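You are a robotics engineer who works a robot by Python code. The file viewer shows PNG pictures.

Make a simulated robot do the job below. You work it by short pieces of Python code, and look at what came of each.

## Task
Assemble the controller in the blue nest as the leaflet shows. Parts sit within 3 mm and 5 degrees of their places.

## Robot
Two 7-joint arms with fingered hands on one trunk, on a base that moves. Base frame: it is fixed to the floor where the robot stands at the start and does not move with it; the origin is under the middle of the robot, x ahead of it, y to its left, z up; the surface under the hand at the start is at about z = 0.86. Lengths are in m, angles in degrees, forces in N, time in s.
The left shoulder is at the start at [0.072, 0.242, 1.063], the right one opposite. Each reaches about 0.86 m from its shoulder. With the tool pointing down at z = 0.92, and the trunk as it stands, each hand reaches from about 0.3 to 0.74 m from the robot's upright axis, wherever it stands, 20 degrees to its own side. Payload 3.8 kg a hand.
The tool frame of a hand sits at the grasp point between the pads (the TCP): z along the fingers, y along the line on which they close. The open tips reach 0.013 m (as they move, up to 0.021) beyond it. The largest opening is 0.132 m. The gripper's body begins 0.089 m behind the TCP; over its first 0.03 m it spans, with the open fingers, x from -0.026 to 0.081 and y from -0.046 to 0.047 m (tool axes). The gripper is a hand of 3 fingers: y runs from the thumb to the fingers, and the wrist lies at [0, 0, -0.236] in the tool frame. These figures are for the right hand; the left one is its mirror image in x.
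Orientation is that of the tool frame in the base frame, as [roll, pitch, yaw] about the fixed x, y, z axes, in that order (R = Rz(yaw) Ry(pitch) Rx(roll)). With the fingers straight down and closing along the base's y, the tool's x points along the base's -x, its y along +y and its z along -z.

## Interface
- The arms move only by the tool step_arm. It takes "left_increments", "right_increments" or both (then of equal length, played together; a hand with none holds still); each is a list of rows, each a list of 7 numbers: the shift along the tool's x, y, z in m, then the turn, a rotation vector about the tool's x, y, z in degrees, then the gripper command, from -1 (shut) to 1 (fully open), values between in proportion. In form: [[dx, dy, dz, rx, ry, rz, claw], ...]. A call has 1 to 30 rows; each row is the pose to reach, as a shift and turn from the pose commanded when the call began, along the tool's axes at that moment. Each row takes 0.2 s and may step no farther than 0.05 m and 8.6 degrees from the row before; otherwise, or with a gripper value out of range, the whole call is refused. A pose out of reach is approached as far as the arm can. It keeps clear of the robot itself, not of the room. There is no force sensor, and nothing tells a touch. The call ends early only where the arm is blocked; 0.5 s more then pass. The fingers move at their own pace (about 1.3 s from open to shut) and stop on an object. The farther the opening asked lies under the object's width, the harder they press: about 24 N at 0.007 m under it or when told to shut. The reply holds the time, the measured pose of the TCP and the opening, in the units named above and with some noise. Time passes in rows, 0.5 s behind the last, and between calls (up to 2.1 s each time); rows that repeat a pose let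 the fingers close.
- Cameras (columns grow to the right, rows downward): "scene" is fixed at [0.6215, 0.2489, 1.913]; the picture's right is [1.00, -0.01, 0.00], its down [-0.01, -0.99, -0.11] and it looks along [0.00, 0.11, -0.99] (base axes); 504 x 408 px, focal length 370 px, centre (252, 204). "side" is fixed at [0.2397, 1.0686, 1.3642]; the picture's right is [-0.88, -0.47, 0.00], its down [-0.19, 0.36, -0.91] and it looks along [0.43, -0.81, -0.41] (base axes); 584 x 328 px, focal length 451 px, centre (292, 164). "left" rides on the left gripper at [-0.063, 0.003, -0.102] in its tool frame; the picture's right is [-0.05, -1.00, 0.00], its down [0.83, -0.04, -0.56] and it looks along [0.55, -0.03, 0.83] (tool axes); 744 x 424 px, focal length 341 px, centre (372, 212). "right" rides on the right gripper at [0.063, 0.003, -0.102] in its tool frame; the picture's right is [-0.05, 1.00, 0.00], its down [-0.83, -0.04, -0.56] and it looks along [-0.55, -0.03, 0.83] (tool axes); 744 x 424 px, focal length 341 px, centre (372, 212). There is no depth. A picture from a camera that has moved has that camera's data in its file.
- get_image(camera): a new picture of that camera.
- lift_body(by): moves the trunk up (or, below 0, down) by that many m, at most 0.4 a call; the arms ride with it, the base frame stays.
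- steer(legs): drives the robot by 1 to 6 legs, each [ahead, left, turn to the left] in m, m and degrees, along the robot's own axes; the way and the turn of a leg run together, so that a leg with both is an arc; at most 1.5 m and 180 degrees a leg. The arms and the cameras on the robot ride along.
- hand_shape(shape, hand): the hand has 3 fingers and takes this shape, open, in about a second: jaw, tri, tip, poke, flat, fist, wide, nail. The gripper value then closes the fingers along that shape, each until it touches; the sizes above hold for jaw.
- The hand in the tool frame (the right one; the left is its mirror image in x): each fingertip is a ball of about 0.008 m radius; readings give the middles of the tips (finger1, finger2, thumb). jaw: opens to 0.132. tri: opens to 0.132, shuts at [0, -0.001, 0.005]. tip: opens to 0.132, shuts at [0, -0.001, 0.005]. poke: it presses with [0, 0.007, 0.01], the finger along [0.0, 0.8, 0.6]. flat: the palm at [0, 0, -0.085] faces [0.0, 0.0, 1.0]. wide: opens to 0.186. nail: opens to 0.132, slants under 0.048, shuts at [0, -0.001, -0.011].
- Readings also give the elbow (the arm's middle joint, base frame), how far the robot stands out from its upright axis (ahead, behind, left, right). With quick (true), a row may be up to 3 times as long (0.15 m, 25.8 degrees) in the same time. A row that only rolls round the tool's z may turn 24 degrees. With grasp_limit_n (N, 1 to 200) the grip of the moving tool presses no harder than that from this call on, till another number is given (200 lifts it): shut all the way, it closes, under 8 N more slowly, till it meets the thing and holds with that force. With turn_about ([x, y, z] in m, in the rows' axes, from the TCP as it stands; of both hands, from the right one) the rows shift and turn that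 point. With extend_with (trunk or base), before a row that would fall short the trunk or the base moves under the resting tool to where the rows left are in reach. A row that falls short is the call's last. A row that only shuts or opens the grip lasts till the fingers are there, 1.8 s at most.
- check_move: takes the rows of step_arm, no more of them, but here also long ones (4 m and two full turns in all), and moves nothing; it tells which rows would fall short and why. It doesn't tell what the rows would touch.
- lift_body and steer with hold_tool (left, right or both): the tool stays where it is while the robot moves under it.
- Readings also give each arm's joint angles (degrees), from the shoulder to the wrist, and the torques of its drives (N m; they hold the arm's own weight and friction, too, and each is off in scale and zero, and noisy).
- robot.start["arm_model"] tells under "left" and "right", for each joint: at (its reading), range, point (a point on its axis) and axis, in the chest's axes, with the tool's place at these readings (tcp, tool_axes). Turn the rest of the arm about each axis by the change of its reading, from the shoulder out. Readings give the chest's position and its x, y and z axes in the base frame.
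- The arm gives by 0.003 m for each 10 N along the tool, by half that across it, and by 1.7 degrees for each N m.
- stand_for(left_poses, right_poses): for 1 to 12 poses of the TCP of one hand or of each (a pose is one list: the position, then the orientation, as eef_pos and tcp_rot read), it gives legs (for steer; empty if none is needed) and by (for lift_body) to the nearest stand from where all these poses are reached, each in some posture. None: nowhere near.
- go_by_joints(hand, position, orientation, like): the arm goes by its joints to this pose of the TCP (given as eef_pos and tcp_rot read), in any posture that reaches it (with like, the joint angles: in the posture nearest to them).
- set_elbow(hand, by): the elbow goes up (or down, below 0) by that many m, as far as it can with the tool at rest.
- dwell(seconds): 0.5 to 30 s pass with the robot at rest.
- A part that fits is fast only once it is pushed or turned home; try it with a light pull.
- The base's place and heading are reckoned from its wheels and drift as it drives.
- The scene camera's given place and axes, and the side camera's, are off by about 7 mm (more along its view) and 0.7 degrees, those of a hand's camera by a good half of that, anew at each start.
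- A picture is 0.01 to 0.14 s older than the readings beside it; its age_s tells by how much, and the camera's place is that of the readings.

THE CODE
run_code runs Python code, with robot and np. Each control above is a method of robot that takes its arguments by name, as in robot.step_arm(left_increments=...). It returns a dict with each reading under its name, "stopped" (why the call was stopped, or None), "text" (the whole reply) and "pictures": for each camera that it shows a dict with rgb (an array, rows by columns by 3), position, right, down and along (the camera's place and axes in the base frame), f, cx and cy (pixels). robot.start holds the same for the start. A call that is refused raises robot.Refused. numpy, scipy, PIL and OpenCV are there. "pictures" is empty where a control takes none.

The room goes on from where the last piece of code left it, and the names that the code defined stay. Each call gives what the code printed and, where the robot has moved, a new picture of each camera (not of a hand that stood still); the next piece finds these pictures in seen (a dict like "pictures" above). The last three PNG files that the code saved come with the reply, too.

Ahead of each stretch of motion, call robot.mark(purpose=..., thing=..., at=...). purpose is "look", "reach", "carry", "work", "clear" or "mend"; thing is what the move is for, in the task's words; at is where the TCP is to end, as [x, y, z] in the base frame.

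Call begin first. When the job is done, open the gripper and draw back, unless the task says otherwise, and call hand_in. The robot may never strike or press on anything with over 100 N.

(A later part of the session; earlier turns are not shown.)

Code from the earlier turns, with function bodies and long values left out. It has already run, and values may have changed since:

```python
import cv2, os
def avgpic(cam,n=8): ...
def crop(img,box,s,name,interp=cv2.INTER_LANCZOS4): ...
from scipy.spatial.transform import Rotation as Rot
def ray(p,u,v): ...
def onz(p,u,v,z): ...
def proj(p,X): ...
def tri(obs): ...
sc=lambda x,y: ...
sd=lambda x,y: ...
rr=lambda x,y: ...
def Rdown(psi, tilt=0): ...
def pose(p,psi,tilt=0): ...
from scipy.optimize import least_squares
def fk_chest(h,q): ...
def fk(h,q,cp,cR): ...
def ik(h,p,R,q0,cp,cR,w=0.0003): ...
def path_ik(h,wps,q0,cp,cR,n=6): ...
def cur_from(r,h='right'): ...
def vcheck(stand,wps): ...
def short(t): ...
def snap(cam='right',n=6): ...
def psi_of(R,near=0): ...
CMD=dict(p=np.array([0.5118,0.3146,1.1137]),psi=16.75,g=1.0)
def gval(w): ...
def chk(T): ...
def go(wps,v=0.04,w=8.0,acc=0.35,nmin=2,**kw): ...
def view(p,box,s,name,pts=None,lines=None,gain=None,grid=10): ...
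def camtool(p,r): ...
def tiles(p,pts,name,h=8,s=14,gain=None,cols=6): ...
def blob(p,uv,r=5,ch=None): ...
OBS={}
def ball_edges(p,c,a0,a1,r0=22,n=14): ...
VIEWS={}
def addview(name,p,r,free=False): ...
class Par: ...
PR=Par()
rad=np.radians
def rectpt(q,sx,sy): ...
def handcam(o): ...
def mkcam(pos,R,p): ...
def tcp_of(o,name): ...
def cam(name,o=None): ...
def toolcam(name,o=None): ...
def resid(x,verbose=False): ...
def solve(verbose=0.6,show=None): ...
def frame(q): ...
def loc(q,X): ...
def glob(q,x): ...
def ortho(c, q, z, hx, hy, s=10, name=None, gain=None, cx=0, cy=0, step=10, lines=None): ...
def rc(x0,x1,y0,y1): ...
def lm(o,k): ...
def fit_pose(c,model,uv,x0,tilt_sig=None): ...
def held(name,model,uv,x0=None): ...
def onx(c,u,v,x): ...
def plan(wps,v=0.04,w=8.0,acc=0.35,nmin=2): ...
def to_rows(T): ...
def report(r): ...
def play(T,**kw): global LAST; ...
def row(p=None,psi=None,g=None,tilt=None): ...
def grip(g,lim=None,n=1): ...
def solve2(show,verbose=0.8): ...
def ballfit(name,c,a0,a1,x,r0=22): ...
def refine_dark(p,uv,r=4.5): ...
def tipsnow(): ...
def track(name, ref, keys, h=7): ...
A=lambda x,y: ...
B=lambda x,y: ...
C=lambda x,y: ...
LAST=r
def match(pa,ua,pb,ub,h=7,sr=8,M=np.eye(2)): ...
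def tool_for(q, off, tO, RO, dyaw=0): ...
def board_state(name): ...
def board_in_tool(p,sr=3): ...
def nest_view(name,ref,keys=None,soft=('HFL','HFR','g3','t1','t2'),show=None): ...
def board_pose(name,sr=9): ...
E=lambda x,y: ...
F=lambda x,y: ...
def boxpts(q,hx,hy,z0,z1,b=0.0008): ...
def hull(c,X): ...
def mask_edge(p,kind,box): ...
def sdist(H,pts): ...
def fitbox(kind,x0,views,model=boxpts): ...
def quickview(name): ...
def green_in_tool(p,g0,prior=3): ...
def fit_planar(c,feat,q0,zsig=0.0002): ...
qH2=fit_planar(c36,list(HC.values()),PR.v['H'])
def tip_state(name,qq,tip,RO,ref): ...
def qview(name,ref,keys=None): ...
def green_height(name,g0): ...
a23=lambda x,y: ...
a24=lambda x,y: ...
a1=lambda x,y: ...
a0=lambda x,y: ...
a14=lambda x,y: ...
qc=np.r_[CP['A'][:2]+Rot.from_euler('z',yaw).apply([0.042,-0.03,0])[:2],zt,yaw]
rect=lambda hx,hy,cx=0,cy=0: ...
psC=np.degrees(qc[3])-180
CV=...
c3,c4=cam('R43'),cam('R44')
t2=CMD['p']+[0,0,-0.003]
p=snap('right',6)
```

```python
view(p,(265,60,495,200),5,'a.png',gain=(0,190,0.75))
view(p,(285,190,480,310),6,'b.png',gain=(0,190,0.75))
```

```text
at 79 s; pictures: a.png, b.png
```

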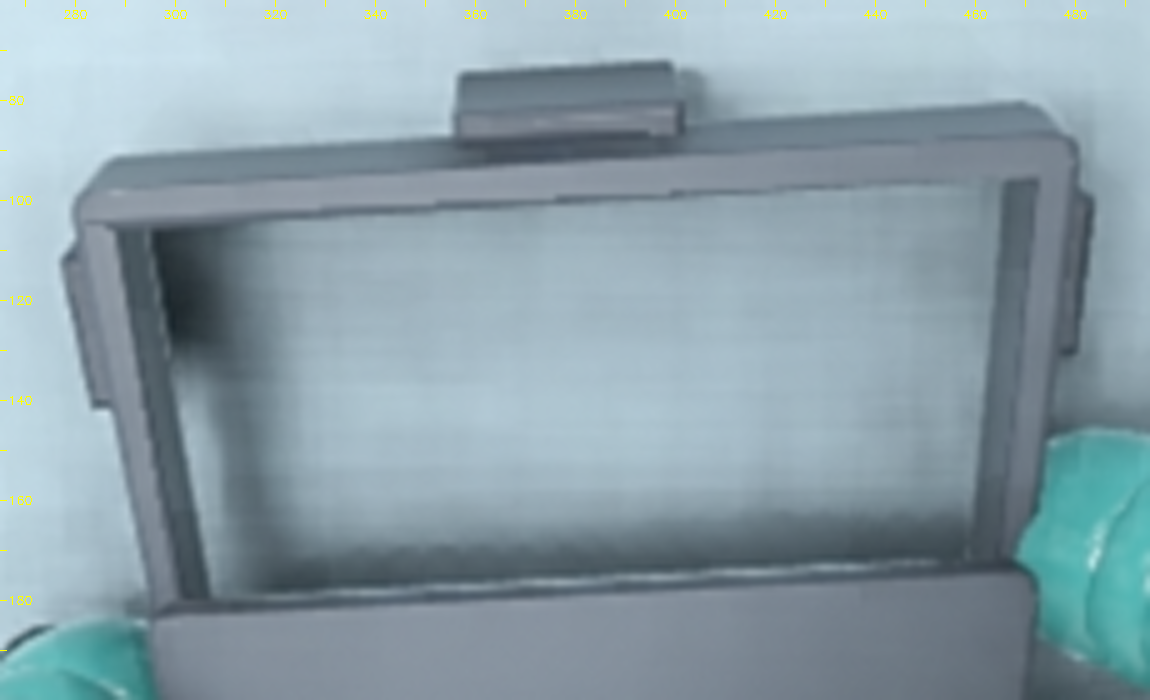

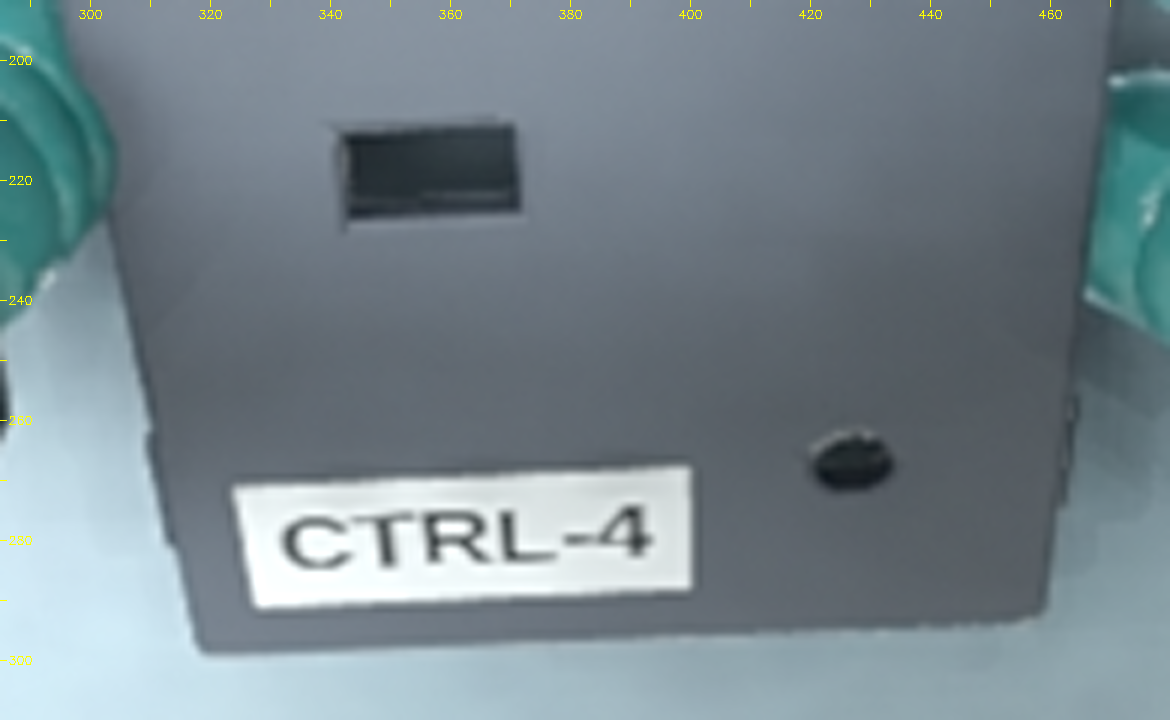

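```python
def line_res(c,A,B,uvs):
    a,b=proj(c,A),proj(c,B); d=(b-a)/np.linalg.norm(b-a); n=np.array([-d[1],d[0]])
    return (np.array(uvs)-a)@n
E45=dict(pl=[(295.6,186),(317.6,297)],pr=[(472,177),(459,291)],pn=[(320,299.3),(456,293.8)],
 wl=[(280,103),(295,178)],wr=[(480.3,91),(473.5,148)],fi=[(289,105.4),(472.5,95.4)],fo=[(286,97.6),(474,86.8)],fb=[(289,91.2),(469,80.3)],
 li=[(288.5,106),(300.8,179.5)],lb=[(295.3,106),(306.8,179)],ri=[(472.5,96),(465.5,171)],rb=[(465.5,96),(459.3,171)])
def cov_edges(L,W,zt,zb,t):
    return dict(pl=[(-L,W,0),(12,W,0)],pr=[(-L,-W,0),(12,-W,0)],pn=[(-L,W,0),(-L,-W,0)],wl=[(12,W,zt),(L,W,zt)],wr=[(12,-W,zt),(L,-W,zt)],
      fi=[(L-t,W-t,zt),(L-t,-W+t,zt)],fo=[(L,W,zt),(L,-W,zt)],fb=[(L,W,zb),(L,-W,zb)],li=[(12,W-t,zt),(L-t,W-t,zt)],lb=[(12,W-t,zb),(L-t,W-t,zb)],ri=[(12,-W+t,zt),(L-t,-W+t,zt)],rb=[(12,-W+t,zb),(L-t,-W+t,zb)])
c=cam('R45')
def f(x):
    R=Rot.from_euler('z',x[3])*Rot.from_rotvec([x[4],x[5],0]); M=cov_edges(x[9],29.95,*x[6:9])
    return np.r_[np.concatenate([line_res(c,*(R.apply(np.array(M[k])/1000)+x[:3]),E45[k]) for k in E45])/0.35,x[4:6]/rad(0.4),(x[9]-42.15)/0.3]
s=least_squares(f,np.r_[qc[:4],0,0,-2,-9.5,2.2,42.15],x_scale=[1e-3]*6+[1]*4)
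x=s.x; print(x,np.degrees(x[3:6])); print(np.round(s.fun*0.35,1)); print(np.sqrt(np.diag(np.linalg.inv(s.jac.T@s.jac)))*np.r_[[1000]*3,[57.3]*3,[1]*4])
Rcv=Rot.from_euler('z',x[3])*Rot.from_rotvec([x[4],x[5],0]); Pcv=x[:3]; CD=x[6:].copy()
P,Rr=tcp_of(PR.v,'R45'); tC=Rr.inv().apply(Pcv-P); RC=Rr.inv()*Rcv; print('tC',tC*1000,'RC',(Rdown(180)*RC).as_rotvec(degrees=True))
def on_cov(c,Pc,Rc,uv,z):
    o,d=ray(c,*uv); o=Rc.inv().apply(o-Pc); d=Rc.inv().apply(d); return (o+d*(z/1000-o[2])/d[2])*1000
CV['R45']=dict(lFL=(323.7,271.3),lFR=(400.2,267.6),lNL=(327.4,291.6),lNR=(400.4,288.3),kh=(426.9,266.7),hNL=(342,228.7),hNR=(372.2,226.7),hFL=(340,210.8),hFR=(371,209.2))
CM={k:on_cov(c,Pcv,Rcv,uv,0) for k,uv in CV['R45'].items()}; print({k:np.round(v,2).tolist() for k,v in CM.items()})
for uv,z in [((356.3,88.7),-5.5),((401.3,86.7),-5.5),((356,82),-5.5),((401.5,80),-5.5),((357,74.6),-16),((399.4,72.2),-16),((277.3,112),-5.5),((283,141.5),-5.5),((483.5,99.5),-5.5),((479.7,130.6),-5.5)]: print(uv,np.round(on_cov(c,Pcv,Rcv,uv,z),1))
```

```text
[ 0.7205  0.2541  0.879   2.4679  0.0051  0.0099 -1.1735 -9.5725  2.2047 42.1055] [141.4017   0.2928   0.5655]
[ 0.1 -0.1  0.1  0.   0.2 -0.2 -0.   0.1 -0.2 -0.7  0.3  0.6 -0.2 -0.3  0.  -0.5  0.6 -0.8  0.7 -0.7 -0.1  0.5  0.   0.5  0.3  0.5 -0.1]
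[0.1232 0.1023 0.2188 0.066  0.2089 0.2553 0.3383 0.4098 0.0601 0.1459]
tC [-2.2172  0.4779 -1.2489] RC [0.1361 0.7498 0.1213]
{'lFL': [-26.33, 25.45, 0.0], 'lFR': [-26.02, -5.41, 0.0], 'lNL': [-37.79, 25.39, 0.0], 'lNR': [-37.51, -5.36, 0.0], 'kh': [-26.11, -16.06, -0.0], 'hNL': [-5.75, 15.9, 0.0], 'hNR': [-5.45, 4.68, 0.0], 'hFL': [2.11, 15.81, -0.0], 'hFR': [2.18, 4.69, 0.0]}
(356.3, 88.7) [42.6  6.9 -5.5]
(401.3, 86.7) [42.4 -6.9 -5.5]
(356, 82) [44.5  6.9 -5.5]
(401.5, 80) [44.4 -7.  -5.5]
(357, 74.6) [ 44.7   6.9 -16. ]
(399.4, 72.2) [ 44.7  -7.  -16. ]
(277.3, 112) [36.8 32.6 -5.5]
(283, 141.5) [27.  32.7 -5.5]
(483.5, 99.5) [ 37.2 -32.4  -5.5]
(479.7, 130.6) [ 27.2 -32.4  -5.5]
at 79 s; pictures: none, as the robot has not moved
```

```python
def tool_for2(q,off,tO,RO,ps0,dyaw=0):
    ps=ps0
    for i in range(3):
        ax=(Rdown(ps)*RO).apply([1,0,0]); e=np.degrees(q[3])+dyaw-np.degrees(np.arctan2(ax[1],ax[0])); ps+=(e+180)%360-180
    return glob(q,off)-Rdown(ps).apply(tO),ps
pf,psf=tool_for2(qH2,[0,0,0.0096],tC,RC,177); print(pf,psf)
robot.mark(purpose='carry',thing='dark cover',at=pf.round(4).tolist())
p0=CMD['p'].copy(); g=CMD['g']
r=go([(p0+[0,0,0.018],psC,g),(p0+[-0.006,0.004,0.045],psC+14,g),(np.array([0.655,0.325,0.95]),70,g),(np.r_[pf[:2]+[0.008,-0.012],0.945],psf-14,g),(np.r_[pf[:2],0.932],psf,g),(pf+[0,0,0.022],psf,g)],v=0.025,w=8.3)
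p=snap('right',6); addview('R46',p,LAST)
view(p,(200,20,560,330),3,'a.png',gain=(0,220,0.8))
```

```text
[0.5757 0.4265 0.8937] 176.55626486407346
30 rows
t 85.5 stopped None pos [0.5745 0.4264 0.9161] err mm [-1.2 -0.1  0.4] psi 176.56 tilt 0.0 rot err [-0.09  0.11 -0.06] gap 0.0548
   q [123.7, 27.3, -73.2, 84.6, 98.0, -93.3, -165.1] tau [16.36, 3.4, 5.76, -0.3, -0.04, 0.17, 0.08] tips [[0.0118, 0.036, 0.0049], [-0.0118, 0.0363, 0.0052], [-0.0002, -0.0358, 0.0041]]
R46 cam-vs-tcp mm [-1.33 -1.17  0.21] [0.08 0.08 0.01]
at 85 s; pictures: scene, right, side, a.png
```

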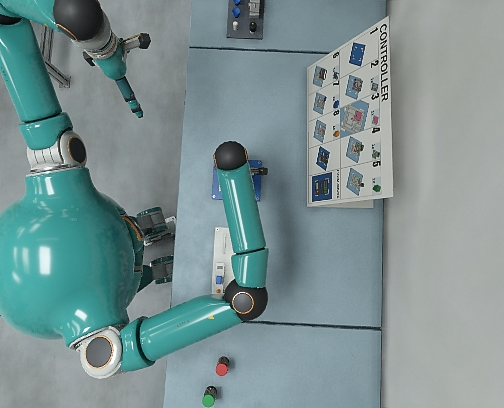

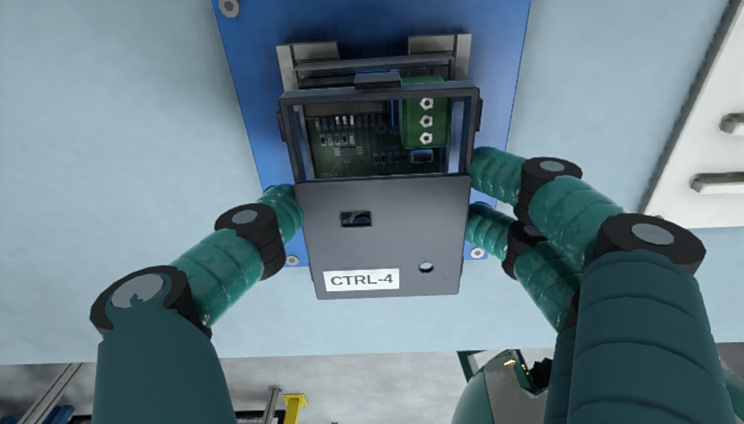

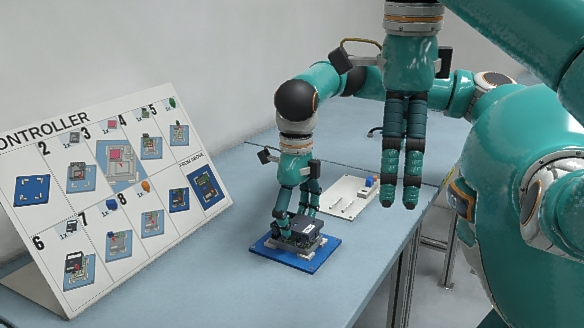

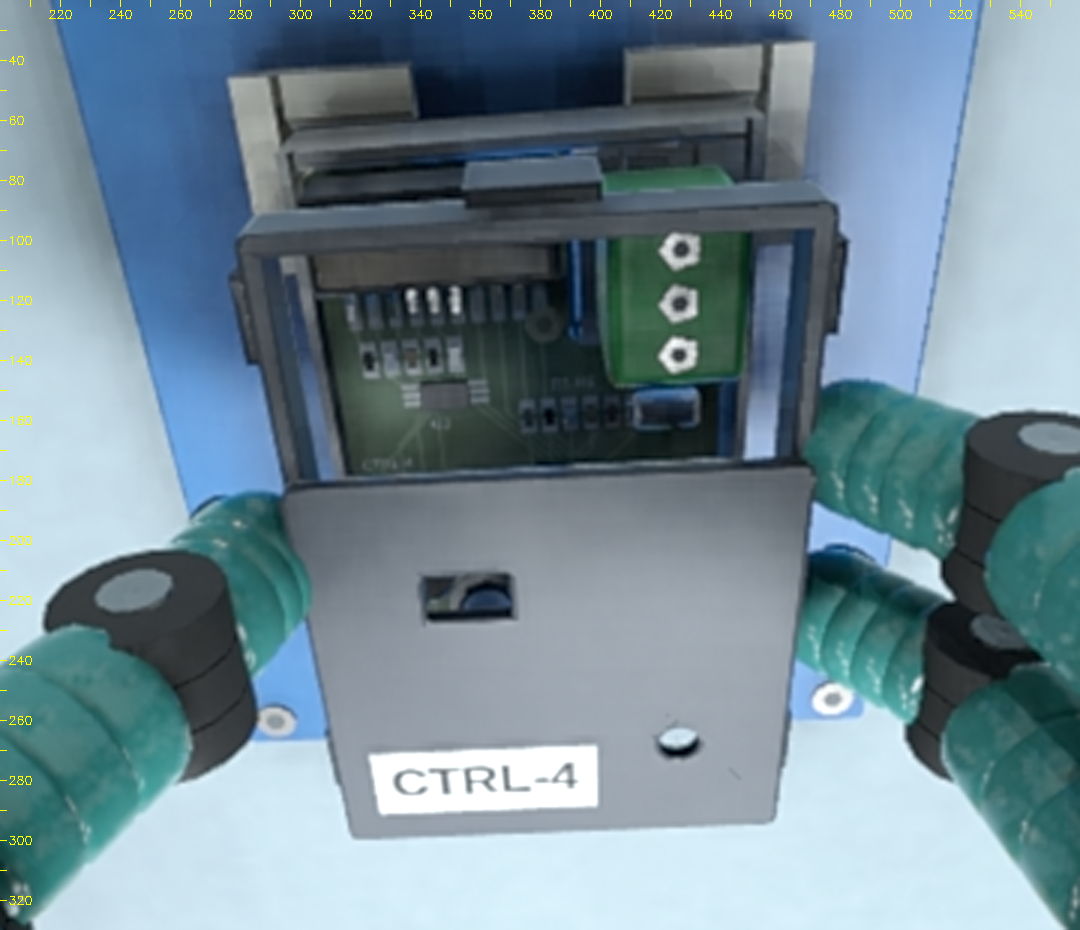

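```python
c=cam('R46')
for k in ['n1','n2','n4','g2','g3']: print(k,proj(c,lm(PR.v,k)))
view(p,(265,25,385,185),7,'a.png',gain=(0,170,0.7))
view(p,(375,25,495,185),7,'b.png',gain=(0,170,0.7))
print([refine_dark(p,u,3) for u in [(291.7,260),(477.3,252.7),(229,7)]])
```

```text
n1 [292.9988 260.6657]
n2 [230.4071   5.7139]
n4 [478.5992 252.8033]
g2 [277.476   45.8287]
g3 [473.2933  33.321 ]
[(np.float64(291.9208100051555), np.float64(260.6131140619944)), (np.float64(477.7081893314948), np.float64(253.11728260925634)), (np.float64(229.35553668418785), np.float64(6.9803003037550555))]
at 85 s; pictures: a.png, b.png
```

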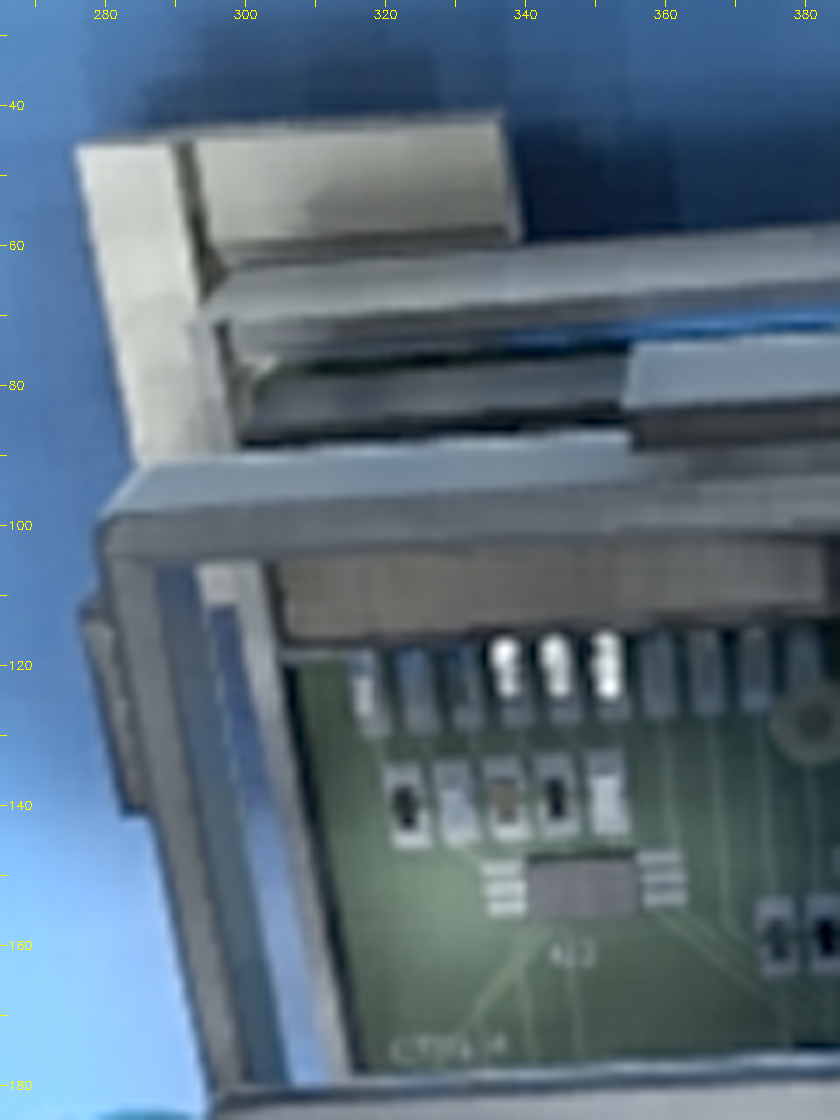

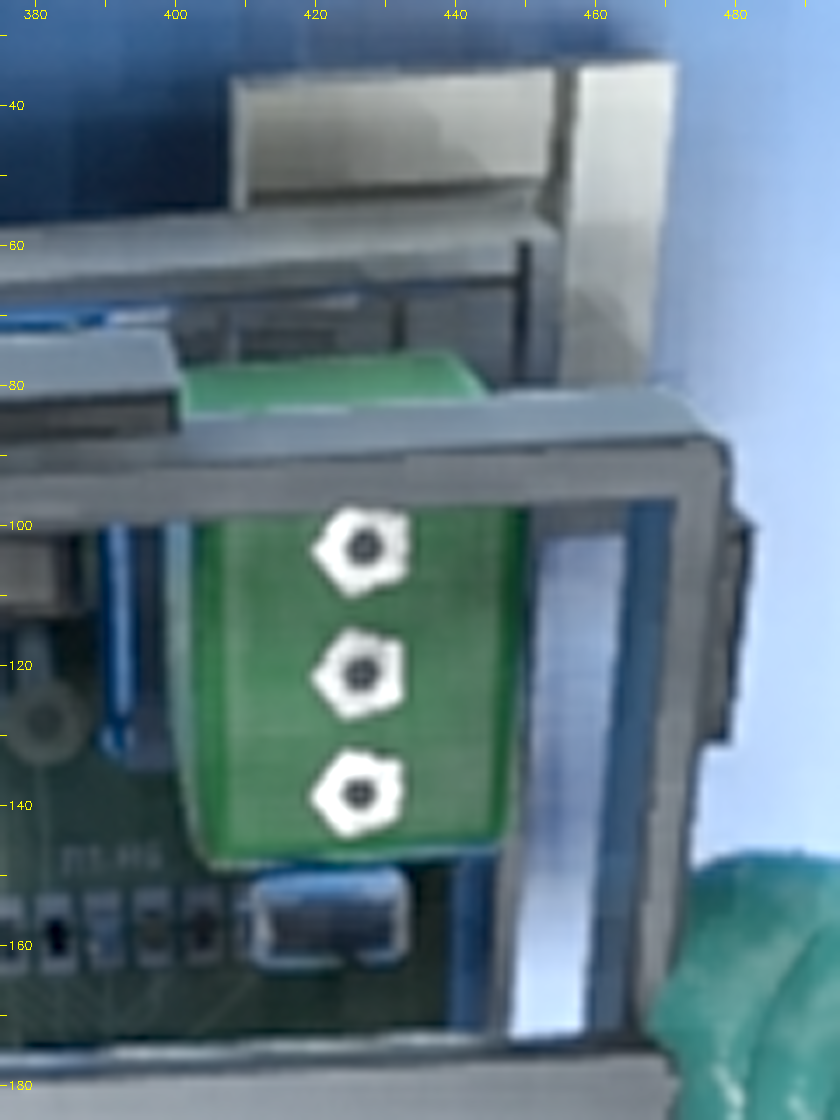

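```python
OBS['R46']=dict(n1=(291.9,260.4),n4=(477.6,253.0),n2=(229.3,6.9),g2=(275.8,45.8),g3=(471.7,33.9)); quickview('R46')
c=cam('R46')
def hous_edges(L=42.15,W=29.95,t=2.0):
    return dict(fo=[(L,W,0),(L,-W,0)],fb=[(L,W,-15),(L,-W,-15)],lo=[(L,W,0),(0,W,0)],li=[(L,W-t,0),(0,W-t,0)],ro=[(L,-W,0),(0,-W,0)],ri=[(L,-W+t,0),(0,-W+t,0)],fi=[(L-t,W,0),(L-t,-W,0)])
def fit_hous(c,E,q0):
    M=hous_edges()
    s=least_squares(lambda x:np.r_[np.concatenate([line_res(c,*glob(q0+x,np.array(M[k])/1000),E[k]) for k in E])/0.4,x[2]/0.0003],np.zeros(4),x_scale=1e-3)
    print('housing shift mm',np.round(s.x[:3]*1000,2),'yaw',np.round(np.degrees(s.x[3]),2),'res',np.round(s.fun[:-1]*.4,1)); return q0+s.x
EH46=dict(fo=[(300,70.4),(447,59.6)],lo=[(299.2,106),(311.2,179)],li=[(303.8,106),(315.6,177)],ro=[(455,62),(447.5,172)],ri=[(446.3,148),(444.5,171)])
qH3=fit_hous(c,EH46,qH2[:4])
for k in ['lFL','lFR','lNL','lNR','hNL','hNR']: print(k,np.round(match(VIEWS['R45']['p'],CV['R45'][k],p,CV['R45'][k],h=5,sr=4)[0]-CV['R45'][k],2))
E46=dict(wl=[(278.8,103),(294.2,178)],wr=[(479.4,91),(473.6,146)],fi=[(288,105.7),(471,95.9)],fo=[(286,98.2),(473,87.2)],fb=[(288,91.2),(468,80.5)],li=[(287.2,106.5),(300,179.5)],ri=[(471,96.5),(465.6,169)],rb=[(464.4,97),(458.6,171)])
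def fit_cov(name,E,Lb,t0,R0):
    c=toolcam(name); M=cov_edges(CD[3],29.95,*CD[:3])
    def f(x):
        R=R0*Rot.from_rotvec(x[3:]); o=t0+x[:3]
        return np.r_[np.concatenate([line_res(c,*(R.apply(np.array(M[k])/1000)+o),E[k]) for k in E])/0.4,np.concatenate([proj(c,R.apply(CM[k]/1000)+o)-uv for k,uv in Lb.items()])/0.25,x[3:]/rad(1),x[:3]/0.001]
    s=least_squares(f,np.zeros(6),x_scale=1e-3); print('cover shift',np.round(s.x[:3]*1000,2),np.round(np.degrees(s.x[3:]),2),'res',np.round(s.fun[:-6]*.35,1))
    return t0+s.x[:3],R0*Rot.from_rotvec(s.x[3:])
L46={k:match(VIEWS['R45']['p'],CV['R45'][k],p,CV['R45'][k],h=5,sr=4)[0] for k in ['lFL','lFR','lNL','lNR']}
tC2,RC2=fit_cov('R46',E46,L46,tC,RC)
_=tip_state('R46',qH3,tC2,RC2,np.array([0,0,9.6]))
_=tip_state('R46',qH3,tC2+RC2.apply([0,0,-0.016]),RC2,np.array([0,0,0]))
```

```text
R46 d [ 0.11 -0.63  0.15  0.68 -0.04  0.05] res px {'n2': [-0.2, -0.6]} n 5
housing shift mm [ 0.55 -0.15  0.44] yaw 0.55 res [ 0.2 -0.2 -0.5  0.9 -0.   0.6  0.3  0.8 -1.3 -0.7]
lFL [-0.83  0.33]
lFR [-1.    0.83]
lNL [-1.    0.17]
lNR [-1.   0.5]
hNL [-1.   0.5]
hNR [-0.5  1. ]
cover shift [-0.03 -0.38 -0.24] [-0.46  0.06  0.04] res [ 0.   0.4 -0.2  0.   0.3  0.5  0.2 -0.3 -0.2 -0.7  0.4 -0.4 -0.5  1.  -0.3  0.3 -0.1 -0.1  0.2 -0.3  0.2  0.1  0.3  0.2]
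tcp [0.5739 0.4252 0.9163] cmd [0.5757 0.4265 0.9157] tip vs hole [-2.26 -0.84 22.44] rot [-0.34  0.95 -0.55]
tcp [0.5739 0.4252 0.9163] cmd [0.5757 0.4265 0.9157] tip vs hole [-2.53 -0.93 16.04] rot [-0.34  0.95 -0.55]
at 85 s; pictures: none, as the robot has not moved
```

```python
def prof(c,q,A,B,nrm,rng=3.5,ch=None):
    # mean profile across the edge A-B (mm in q); nrm: direction of offset
    im=c['f32'].mean(2) if ch is None else c['f32'][...,ch]
    o=np.arange(-rng,rng+1e-6,0.05); t=np.linspace(0,1,25)
    P=np.array(A)[None,None]+t[:,None,None]*(np.array(B)-A)[None,None]+o[None,:,None]*np.array(nrm)[None,None]
    uv=proj(c,glob(q,P.reshape(-1,3)/1000)).reshape(25,-1,2).astype(np.float32)-.5
    return o,cv2.remap(im.astype(np.float32),uv[...,0],uv[...,1],cv2.INTER_CUBIC).mean(0)
from scipy.ndimage import gaussian_filter1d
from scipy.signal import find_peaks
def edges(c,q,A,B,nrm,rng=3.5,th=6):
    o,v=prof(c,q,A,B,nrm,rng); d=gaussian_filter1d(v,2.5,order=1)/0.05
    i,_=find_peaks(np.abs(d),height=th); return [(round(float(o[j]),2),int(d[j])) for j in i]
c=cam('R46'); print('R46')
for y in (26,18,10,2,-6,-14,-22): print('far y',y,edges(c,qH2,(42.15,y-2,0),(42.15,y+2,0),(1,0,0)))
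for x in (36,22,14,6,-2): print('left x',x,edges(c,qH2,(x-2,29.95,0),(x+2,29.95,0),(0,1,0)))
for x in (38,22,14,6,-2): print('right x',x,edges(c,qH2,(x-2,-29.95,0),(x+2,-29.95,0),(0,-1,0)))
ortho(c,qH2,0.8855,32,42,12,'a.png',gain=(0,170,0.7),cx=24,lines=[rect(42.15,29.95)])
c=cam('R42'); print('R42')
for x in (36,22,8,-8,-22,-36): print('left x',x,edges(c,qH2,(x-3,29.95,0),(x+3,29.95,0),(0,1,0)))
for y in (24,12,0,-12,-22): print('near y',y,edges(c,qH2,(-42.15,y-2,0),(-42.15,y+2,0),(-1,0,0)))
for y in (24,12,0,-12,-22): print('far y',y,edges(c,qH2,(42.15,y-2,0),(42.15,y+2,0),(1,0,0)))
```

```text
R46
far y 26 [(-3.3, -8), (-2.35, 46), (-1.7, -16), (-1.2, 17), (-0.0, 48), (1.15, -24), (2.45, -46), (2.95, 24), (3.3, -9)]
far y 18 [(-3.0, -52), (-2.15, 43), (-1.6, -16), (-1.15, 14), (-0.7, -6), (0.05, 99), (1.35, -28), (2.55, -53), (3.25, -13)]
far y 10 [(-2.95, -41), (-2.05, 38), (-1.5, -6), (-1.05, 15), (-0.55, -7), (0.2, 86), (0.9, -22), (1.65, -19), (2.8, -73)]
far y 2 [(-2.95, 14), (-2.35, -80), (-1.8, 51), (-1.25, -30), (0.25, 75), (1.05, -18), (1.85, -21), (2.85, -60)]
far y -6 [(-2.9, 12), (-2.35, -50), (-1.95, 14), (-1.4, -36), (-0.85, 7), (-0.35, -10), (0.4, 66), (1.25, -20), (2.1, -17), (2.95, -59)]
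far y -14 [(-3.25, -6), (-2.75, 13), (-1.35, -18), (-0.8, 25), (0.5, 71), (1.55, -23), (3.0, -33)]
far y -22 [(-1.75, -9), (-1.3, -8), (-0.7, 47), (0.6, 45), (1.45, -25), (1.8, -26), (3.1, -46)]
left x 36 [(-2.15, 9), (-0.8, 37), (0.6, 16), (1.65, 15), (2.45, 11)]
left x 22 [(-2.25, -29), (-1.05, 90), (0.55, -63), (2.05, 19), (2.65, -18)]
left x 14 [(-2.45, -31), (-1.15, 59), (0.3, 10), (1.75, -6), (2.55, -28)]
left x 6 [(-2.5, -39), (-1.3, 78), (0.2, 28), (2.4, -65)]
left x -2 [(-2.6, -14), (-1.4, 60), (0.15, 7), (2.4, -63)]
right x 38 [(-2.55, -41), (-1.65, 42), (-0.55, -6), (0.15, 38), (1.9, 8), (3.15, 13)]
right x 22 [(-2.25, -31), (-1.1, 7), (-0.05, 95), (0.7, -8), (1.6, 11)]
right x 14 [(-2.15, -38), (-1.15, 41), (-0.55, -21), (0.15, 52), (1.1, -9), (2.0, 22)]
right x 6 [(-3.1, -11), (-2.25, -13), (-1.3, 57), (0.2, 57), (3.25, 6)]
right x -2 [(-2.7, -10), (-1.25, 9), (0.2, 121), (1.35, -9)]
R42
left x 36 [(-3.35, -10), (-2.3, 20), (-1.2, 142), (-0.55, -6), (0.3, -70), (1.25, -27), (2.2, -26), (2.95, 192)]
left x 22 [(-2.7, 10), (-2.1, -61), (-1.4, 175), (0.15, -168), (1.35, -14), (3.05, 25)]
left x 8 [(-2.25, -85), (-1.6, 207), (-0.65, 8), (-0.05, -205), (1.2, -21), (1.85, 50), (3.15, 17)]
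left x -8 [(-2.5, -71), (-1.8, 189), (-0.85, 8), (-0.2, -210), (0.95, -23), (1.65, 68), (3.25, 17)]
left x -22 [(-3.3, 8), (-2.65, -70), (-1.95, 182), (-0.4, -177), (0.65, -27), (1.35, -18), (1.85, 13), (2.25, -14), (2.95, 198)]
left x -36 [(-3.35, -12), (-2.85, -9), (-2.1, 185), (-0.55, -177), (0.15, 21), (1.05, -48), (1.85, 61), (2.95, 211)]
near y 24 [(-2.65, 35), (-1.4, 186), (-0.6, -14), (0.1, 50), (0.95, -121), (1.75, 10)]
near y 12 [(-2.85, 34), (-1.6, 196), (-0.0, -84), (0.85, 7)]
near y 0 [(-3.05, 31), (-1.75, 173), (-0.15, -82), (0.7, 8)]
near y -12 [(-3.2, 27), (-1.9, 190), (-1.0, -15), (-0.25, 29), (0.95, -117), (1.9, 11)]
near y -22 [(-3.25, 20), (-2.05, 179), (-1.15, -11), (-0.4, 36), (0.95, -125), (1.9, 12)]
far y 24 [(-3.3, -28), (-2.65, 56), (-2.15, -15), (-1.5, 86), (-0.0, -16), (0.45, -11), (0.6, -11), (1.25, 73), (3.05, 19)]
far y 12 [(-3.35, -23), (-2.45, 25), (-2.0, -12), (-1.35, 69), (0.2, -83), (0.95, 11), (1.7, 6), (3.1, 16)]
far y 0 [(-3.3, -22), (-2.6, -8), (-1.85, -6), (-1.15, 63), (0.35, -57), (3.25, 7)]
far y -12 [(-3.0, 7), (-1.85, -18), (-1.0, 29), (0.4, 55), (1.65, 9), (3.25, 7)]
far y -22 [(-2.95, 16), (-2.5, 15), (-1.8, -16), (-0.9, 60), (0.4, 16), (1.55, 39), (2.9, 8), (3.25, 7)]
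at 85 s; pictures: a.png
```

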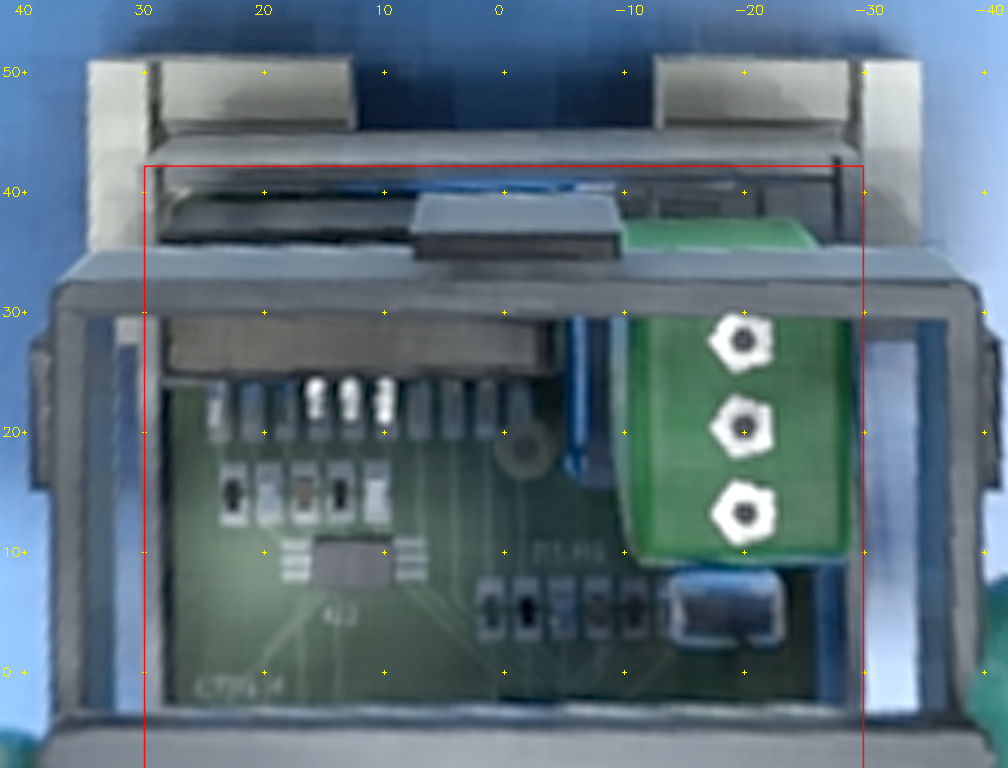

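```python
qH3=np.r_[glob(qH2,[0.00025,-0.00005,0]),qH2[3]+rad(0.68)]
e,rv=tip_state('R46',qH3,tC2,RC2,np.array([0,0,9.6]))
dxy=-Rot.from_euler('z',qH3[3]).apply([e[0]-0.0001,e[1],0]); ps=CMD['psi']-rv[2]; p0=CMD['p'].copy()
r=go([(p0+dxy+[0,0,-0.001],ps,None),(p0+dxy+[0,0,-0.0135],ps,None)],v=0.006)
def cov_view(name,ref):
    global tC2,RC2
    p=snap('right',6); addview(name,p,LAST); OBS[name]=track(name,ref,list(OBS[ref])); quickview(name)
    print('label shift',[np.round(match(VIEWS['R46']['p'],L46[k],p,L46[k],h=5,sr=4)[0]-L46[k],2).tolist() for k in L46])
    return p,tip_state(name,qH3,tC2,RC2,np.array([0,0,9.6]))
p,(e,rv)=cov_view('R47','R46')
view(p,(255,30,505,200),5,'a.png',gain=(0,170,0.7))
```

```text
tcp [0.5739 0.4252 0.9163] cmd [0.5757 0.4265 0.9157] tip vs hole [-1.96 -0.91 22.88] rot [-0.34  0.95 -0.69]
5 rows
t 86.8 stopped None pos [0.577  0.4276 0.9041] err mm [-0.8  0.3  1.9] psi 177.24 tilt 0.0 rot err [ 0.01  0.1  -0.24] gap 0.0548
   q [121.8, 26.6, -74.4, 83.8, 96.7, -91.7, -166.4] tau [16.89, 4.17, 6.07, -0.12, 0.0, 0.12, 0.0] tips [[0.0118, 0.036, 0.0049], [-0.0118, 0.0363, 0.0052], [-0.0002, -0.0358, 0.0041]]
R47 cam-vs-tcp mm [-1.02 -0.23 -0.2 ] [ 0.05  0.17 -0.06]
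lost n1 0.83
R47 d [ 0.72 -0.26 -0.49  0.17 -0.5  -0.74] res px {} n 4
label shift [[0.0, 0.0], [0.0, 0.0], [0.0, 0.0], [0.0, 0.0]]
tcp [0.5772 0.4272 0.9035] cmd [0.5778 0.4273 0.9022] tip vs hole [ 1.21  1.26 10.04] rot [-0.29  0.96 -0.27]
at 87 s; pictures: scene, right, side, a.png
```

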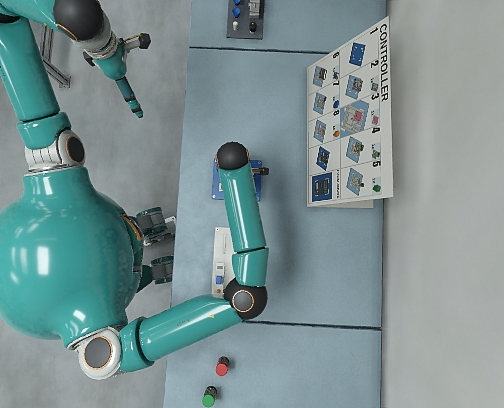

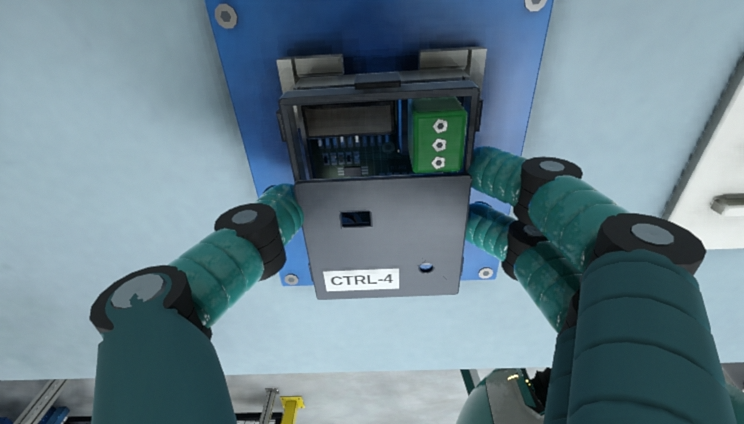

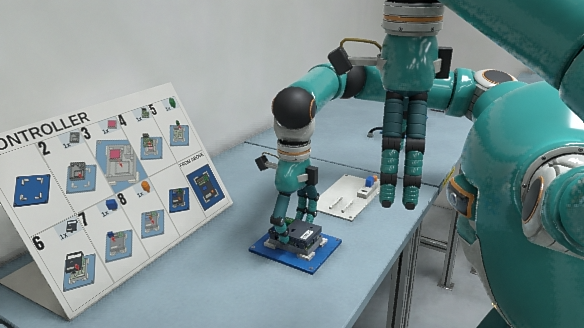

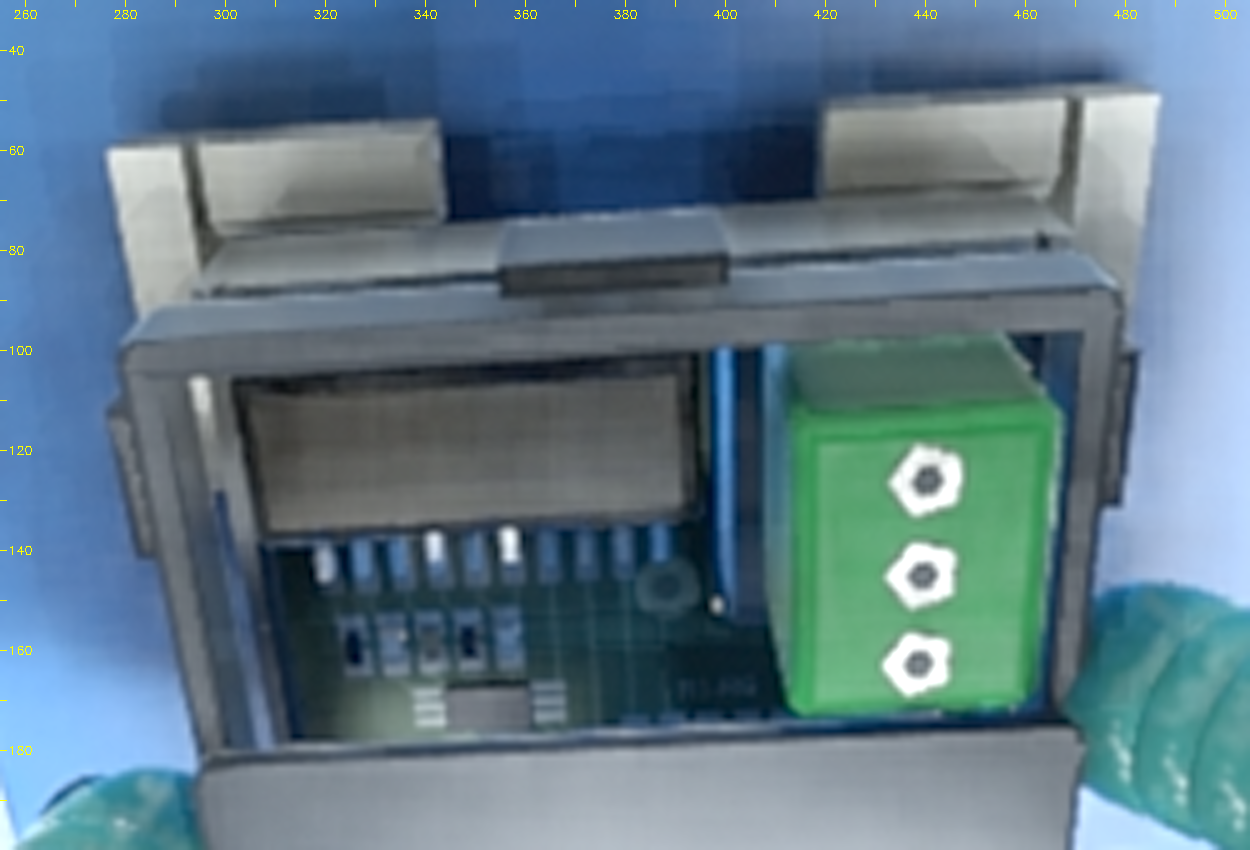

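```python
c=cam('R47')
for y in (24,16,-14,-22): print('far y',y,edges(c,qH3,(42.15,y-2,0),(42.15,y+2,0),(1,0,0),2,15))
for x in (30,22,14): print('left x',x,edges(c,qH3,(x-2,29.95,0),(x+2,29.95,0),(0,1,0),2.5,15))
dxy=-Rot.from_euler('z',qH3[3]).apply([e[0]-0.0002,e[1]-0.0001,0]); ps=CMD['psi']-rv[2]; p0=CMD['p'].copy()
r=play(np.array([row(p=p0+dxy*0.7+[0,0,-0.0008],psi=ps),row(p=p0+dxy+[0,0,-0.0018],psi=ps)]))
OBS['R47']['n1']=refine_dark(VIEWS['R47']['p'],proj(c,lm(PR.v,'n1')),3); OBS['R47']['n3']=None; del OBS['R47']['n3']
p,(e,rv)=cov_view('R48','R47')
view(p,(255,30,505,200),5,'a.png',gain=(0,170,0.7))
c=cam('R48')
for y in (24,16,-14,-22): print('far y',y,edges(c,qH3,(42.15,y-2,0),(42.15,y+2,0),(1,0,0),2,15))
for x in (30,22,14): print('left x',x,edges(c,qH3,(x-2,29.95,0),(x+2,29.95,0),(0,1,0),2.5,15))
```

```text
far y 24 [(-1.35, 15), (-0.75, -76), (-0.05, 80), (0.95, -23), (1.75, -16)]
far y 16 [(-1.35, 25), (-0.75, -91), (0.0, 107), (1.0, -22), (1.25, -22)]
far y -14 [(-1.45, 36), (-0.9, -113), (0.0, 89), (0.85, -20), (1.5, -22)]
far y -22 [(-1.55, 20), (-0.95, -79), (0.05, 66), (0.8, -26), (1.7, -21)]
left x 30 [(-2.3, -15), (-1.4, 73), (1.4, -41)]
left x 22 [(-1.2, 39), (1.55, -19)]
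left x 14 [(-1.25, 24), (0.2, 33), (1.55, -20)]
t 87.4 stopped None pos [0.5753 0.4266 0.901 ] err mm [-1.4  0.4  0.6] psi 177.51 tilt 0.0 rot err [ 0.    0.1  -0.01] gap 0.0548
   q [121.7, 26.7, -74.4, 84.4, 96.6, -91.6, -166.5] tau [16.47, 3.96, 5.78, -0.21, 0.0, 0.13, 0.07] tips [[0.0118, 0.036, 0.0049], [-0.0118, 0.0363, 0.0052], [-0.0002, -0.0358, 0.0041]]
R48 cam-vs-tcp mm [-1.02 -0.41  1.6 ] [-0.02  0.08 -0.05]
R48 d [ 0.97 -0.23  0.65  0.06 -0.69 -0.06] res px {} n 5
label shift [[0.0, 0.0], [0.0, 0.0], [0.0, 0.0], [0.0, 0.0]]
tcp [0.5758 0.4262 0.9025] cmd [0.5767 0.4262 0.9004] tip vs hole [-0.2   0.12  8.98] rot [-0.33  0.91  0.27]
far y 24 [(-1.9, 17), (-1.45, -71), (0.0, 72), (0.85, -30), (1.7, -17)]
far y 16 [(-1.9, 15), (-1.4, -95), (0.05, 95), (0.75, -29)]
far y -14 [(-1.4, -102), (0.05, 80), (0.95, -30), (1.8, -16)]
far y -22 [(-1.35, -85), (0.05, 85), (0.9, -31), (1.65, -19)]
left x 30 [(-2.3, -26), (-1.35, 62), (0.35, -30)]
left x 22 [(-1.25, 66), (0.2, -41)]
left x 14 [(-1.25, 27), (-0.2, 18)]
at 87 s; pictures: scene, side, a.png
```

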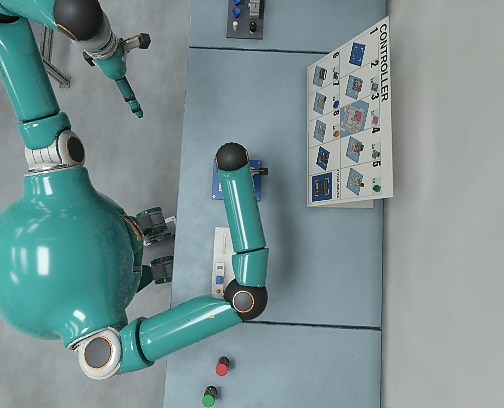

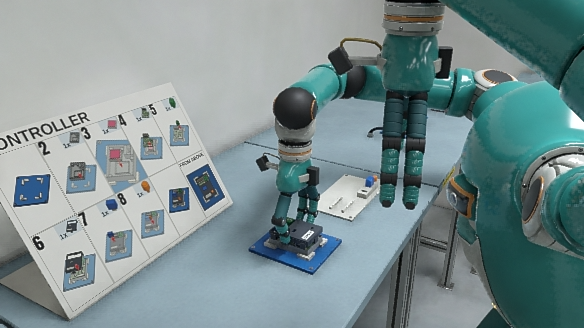

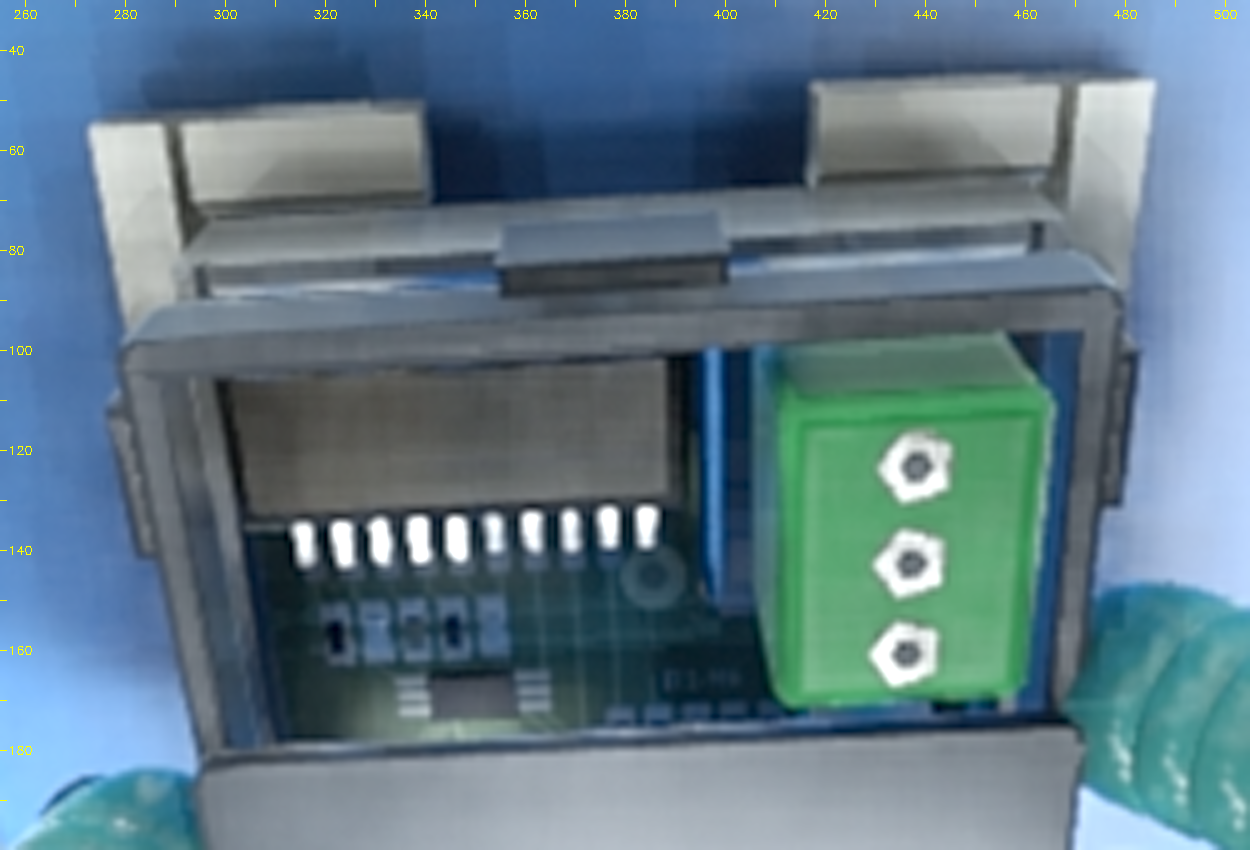

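```python
dxy=Rot.from_euler('z',qH3[3]).apply([0.0003,-0.00005,0]); ps=CMD['psi']-0.15; p0=CMD['p'].copy()
r=play(np.array([row(p=p0+dxy+[0,0,-z],psi=ps) for z in (0.001,0.0024,0.0038,0.005)]))
p,(e,rv)=cov_view('R49','R48')
view(p,(255,30,505,200),5,'a.png',gain=(0,170,0.7))
c=cam('R49')
for y in (24,16,-14,-22): print('far y',y,edges(c,qH3,(42.15,y-2,0),(42.15,y+2,0),(1,0,0),2,15))
```

```text
t 88.4 stopped None pos [0.5753 0.4259 0.896 ] err mm [-1.7 -0.2  0.6] psi 177.36 tilt 0.0 rot err [0.   0.1  0.14] gap 0.0548
   q [121.1, 26.7, -74.7, 84.8, 96.0, -91.2, -166.2] tau [16.19, 2.76, 5.76, -0.04, 0.21, 0.1, 0.05] tips [[0.0118, 0.036, 0.0049], [-0.0118, 0.0363, 0.0052], [-0.0002, -0.0358, 0.0041]]
R49 cam-vs-tcp mm [-0.04 -0.37  0.39] [ 0.03 -0.02 -0.09]
R49 d [ 0.01 -0.01 -0.06 -0.13 -0.55 -0.62] res px {} n 5
label shift [[-0.33, -0.67], [-0.67, -0.67], [-0.33, -0.67], [-0.17, -0.67]]
tcp [0.5753 0.4257 0.8961] cmd [0.577  0.4261 0.8954] tip vs hole [-0.64 -0.37  2.66] rot [-0.31  0.86  0.22]
far y 24 [(-1.55, 22), (-1.0, -76), (-0.2, 91), (1.2, -23)]
far y 16 [(-1.5, 22), (-0.95, -83), (-0.2, 111), (0.6, -27), (1.4, -22)]
far y -14 [(-1.4, 32), (-0.9, -94), (-0.2, 102), (1.1, -24), (1.7, -17)]
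far y -22 [(-1.45, 18), (-0.9, -72), (-0.2, 98), (0.5, -24), (1.3, -24)]
at 88 s; pictures: scene, right, side, a.png
```

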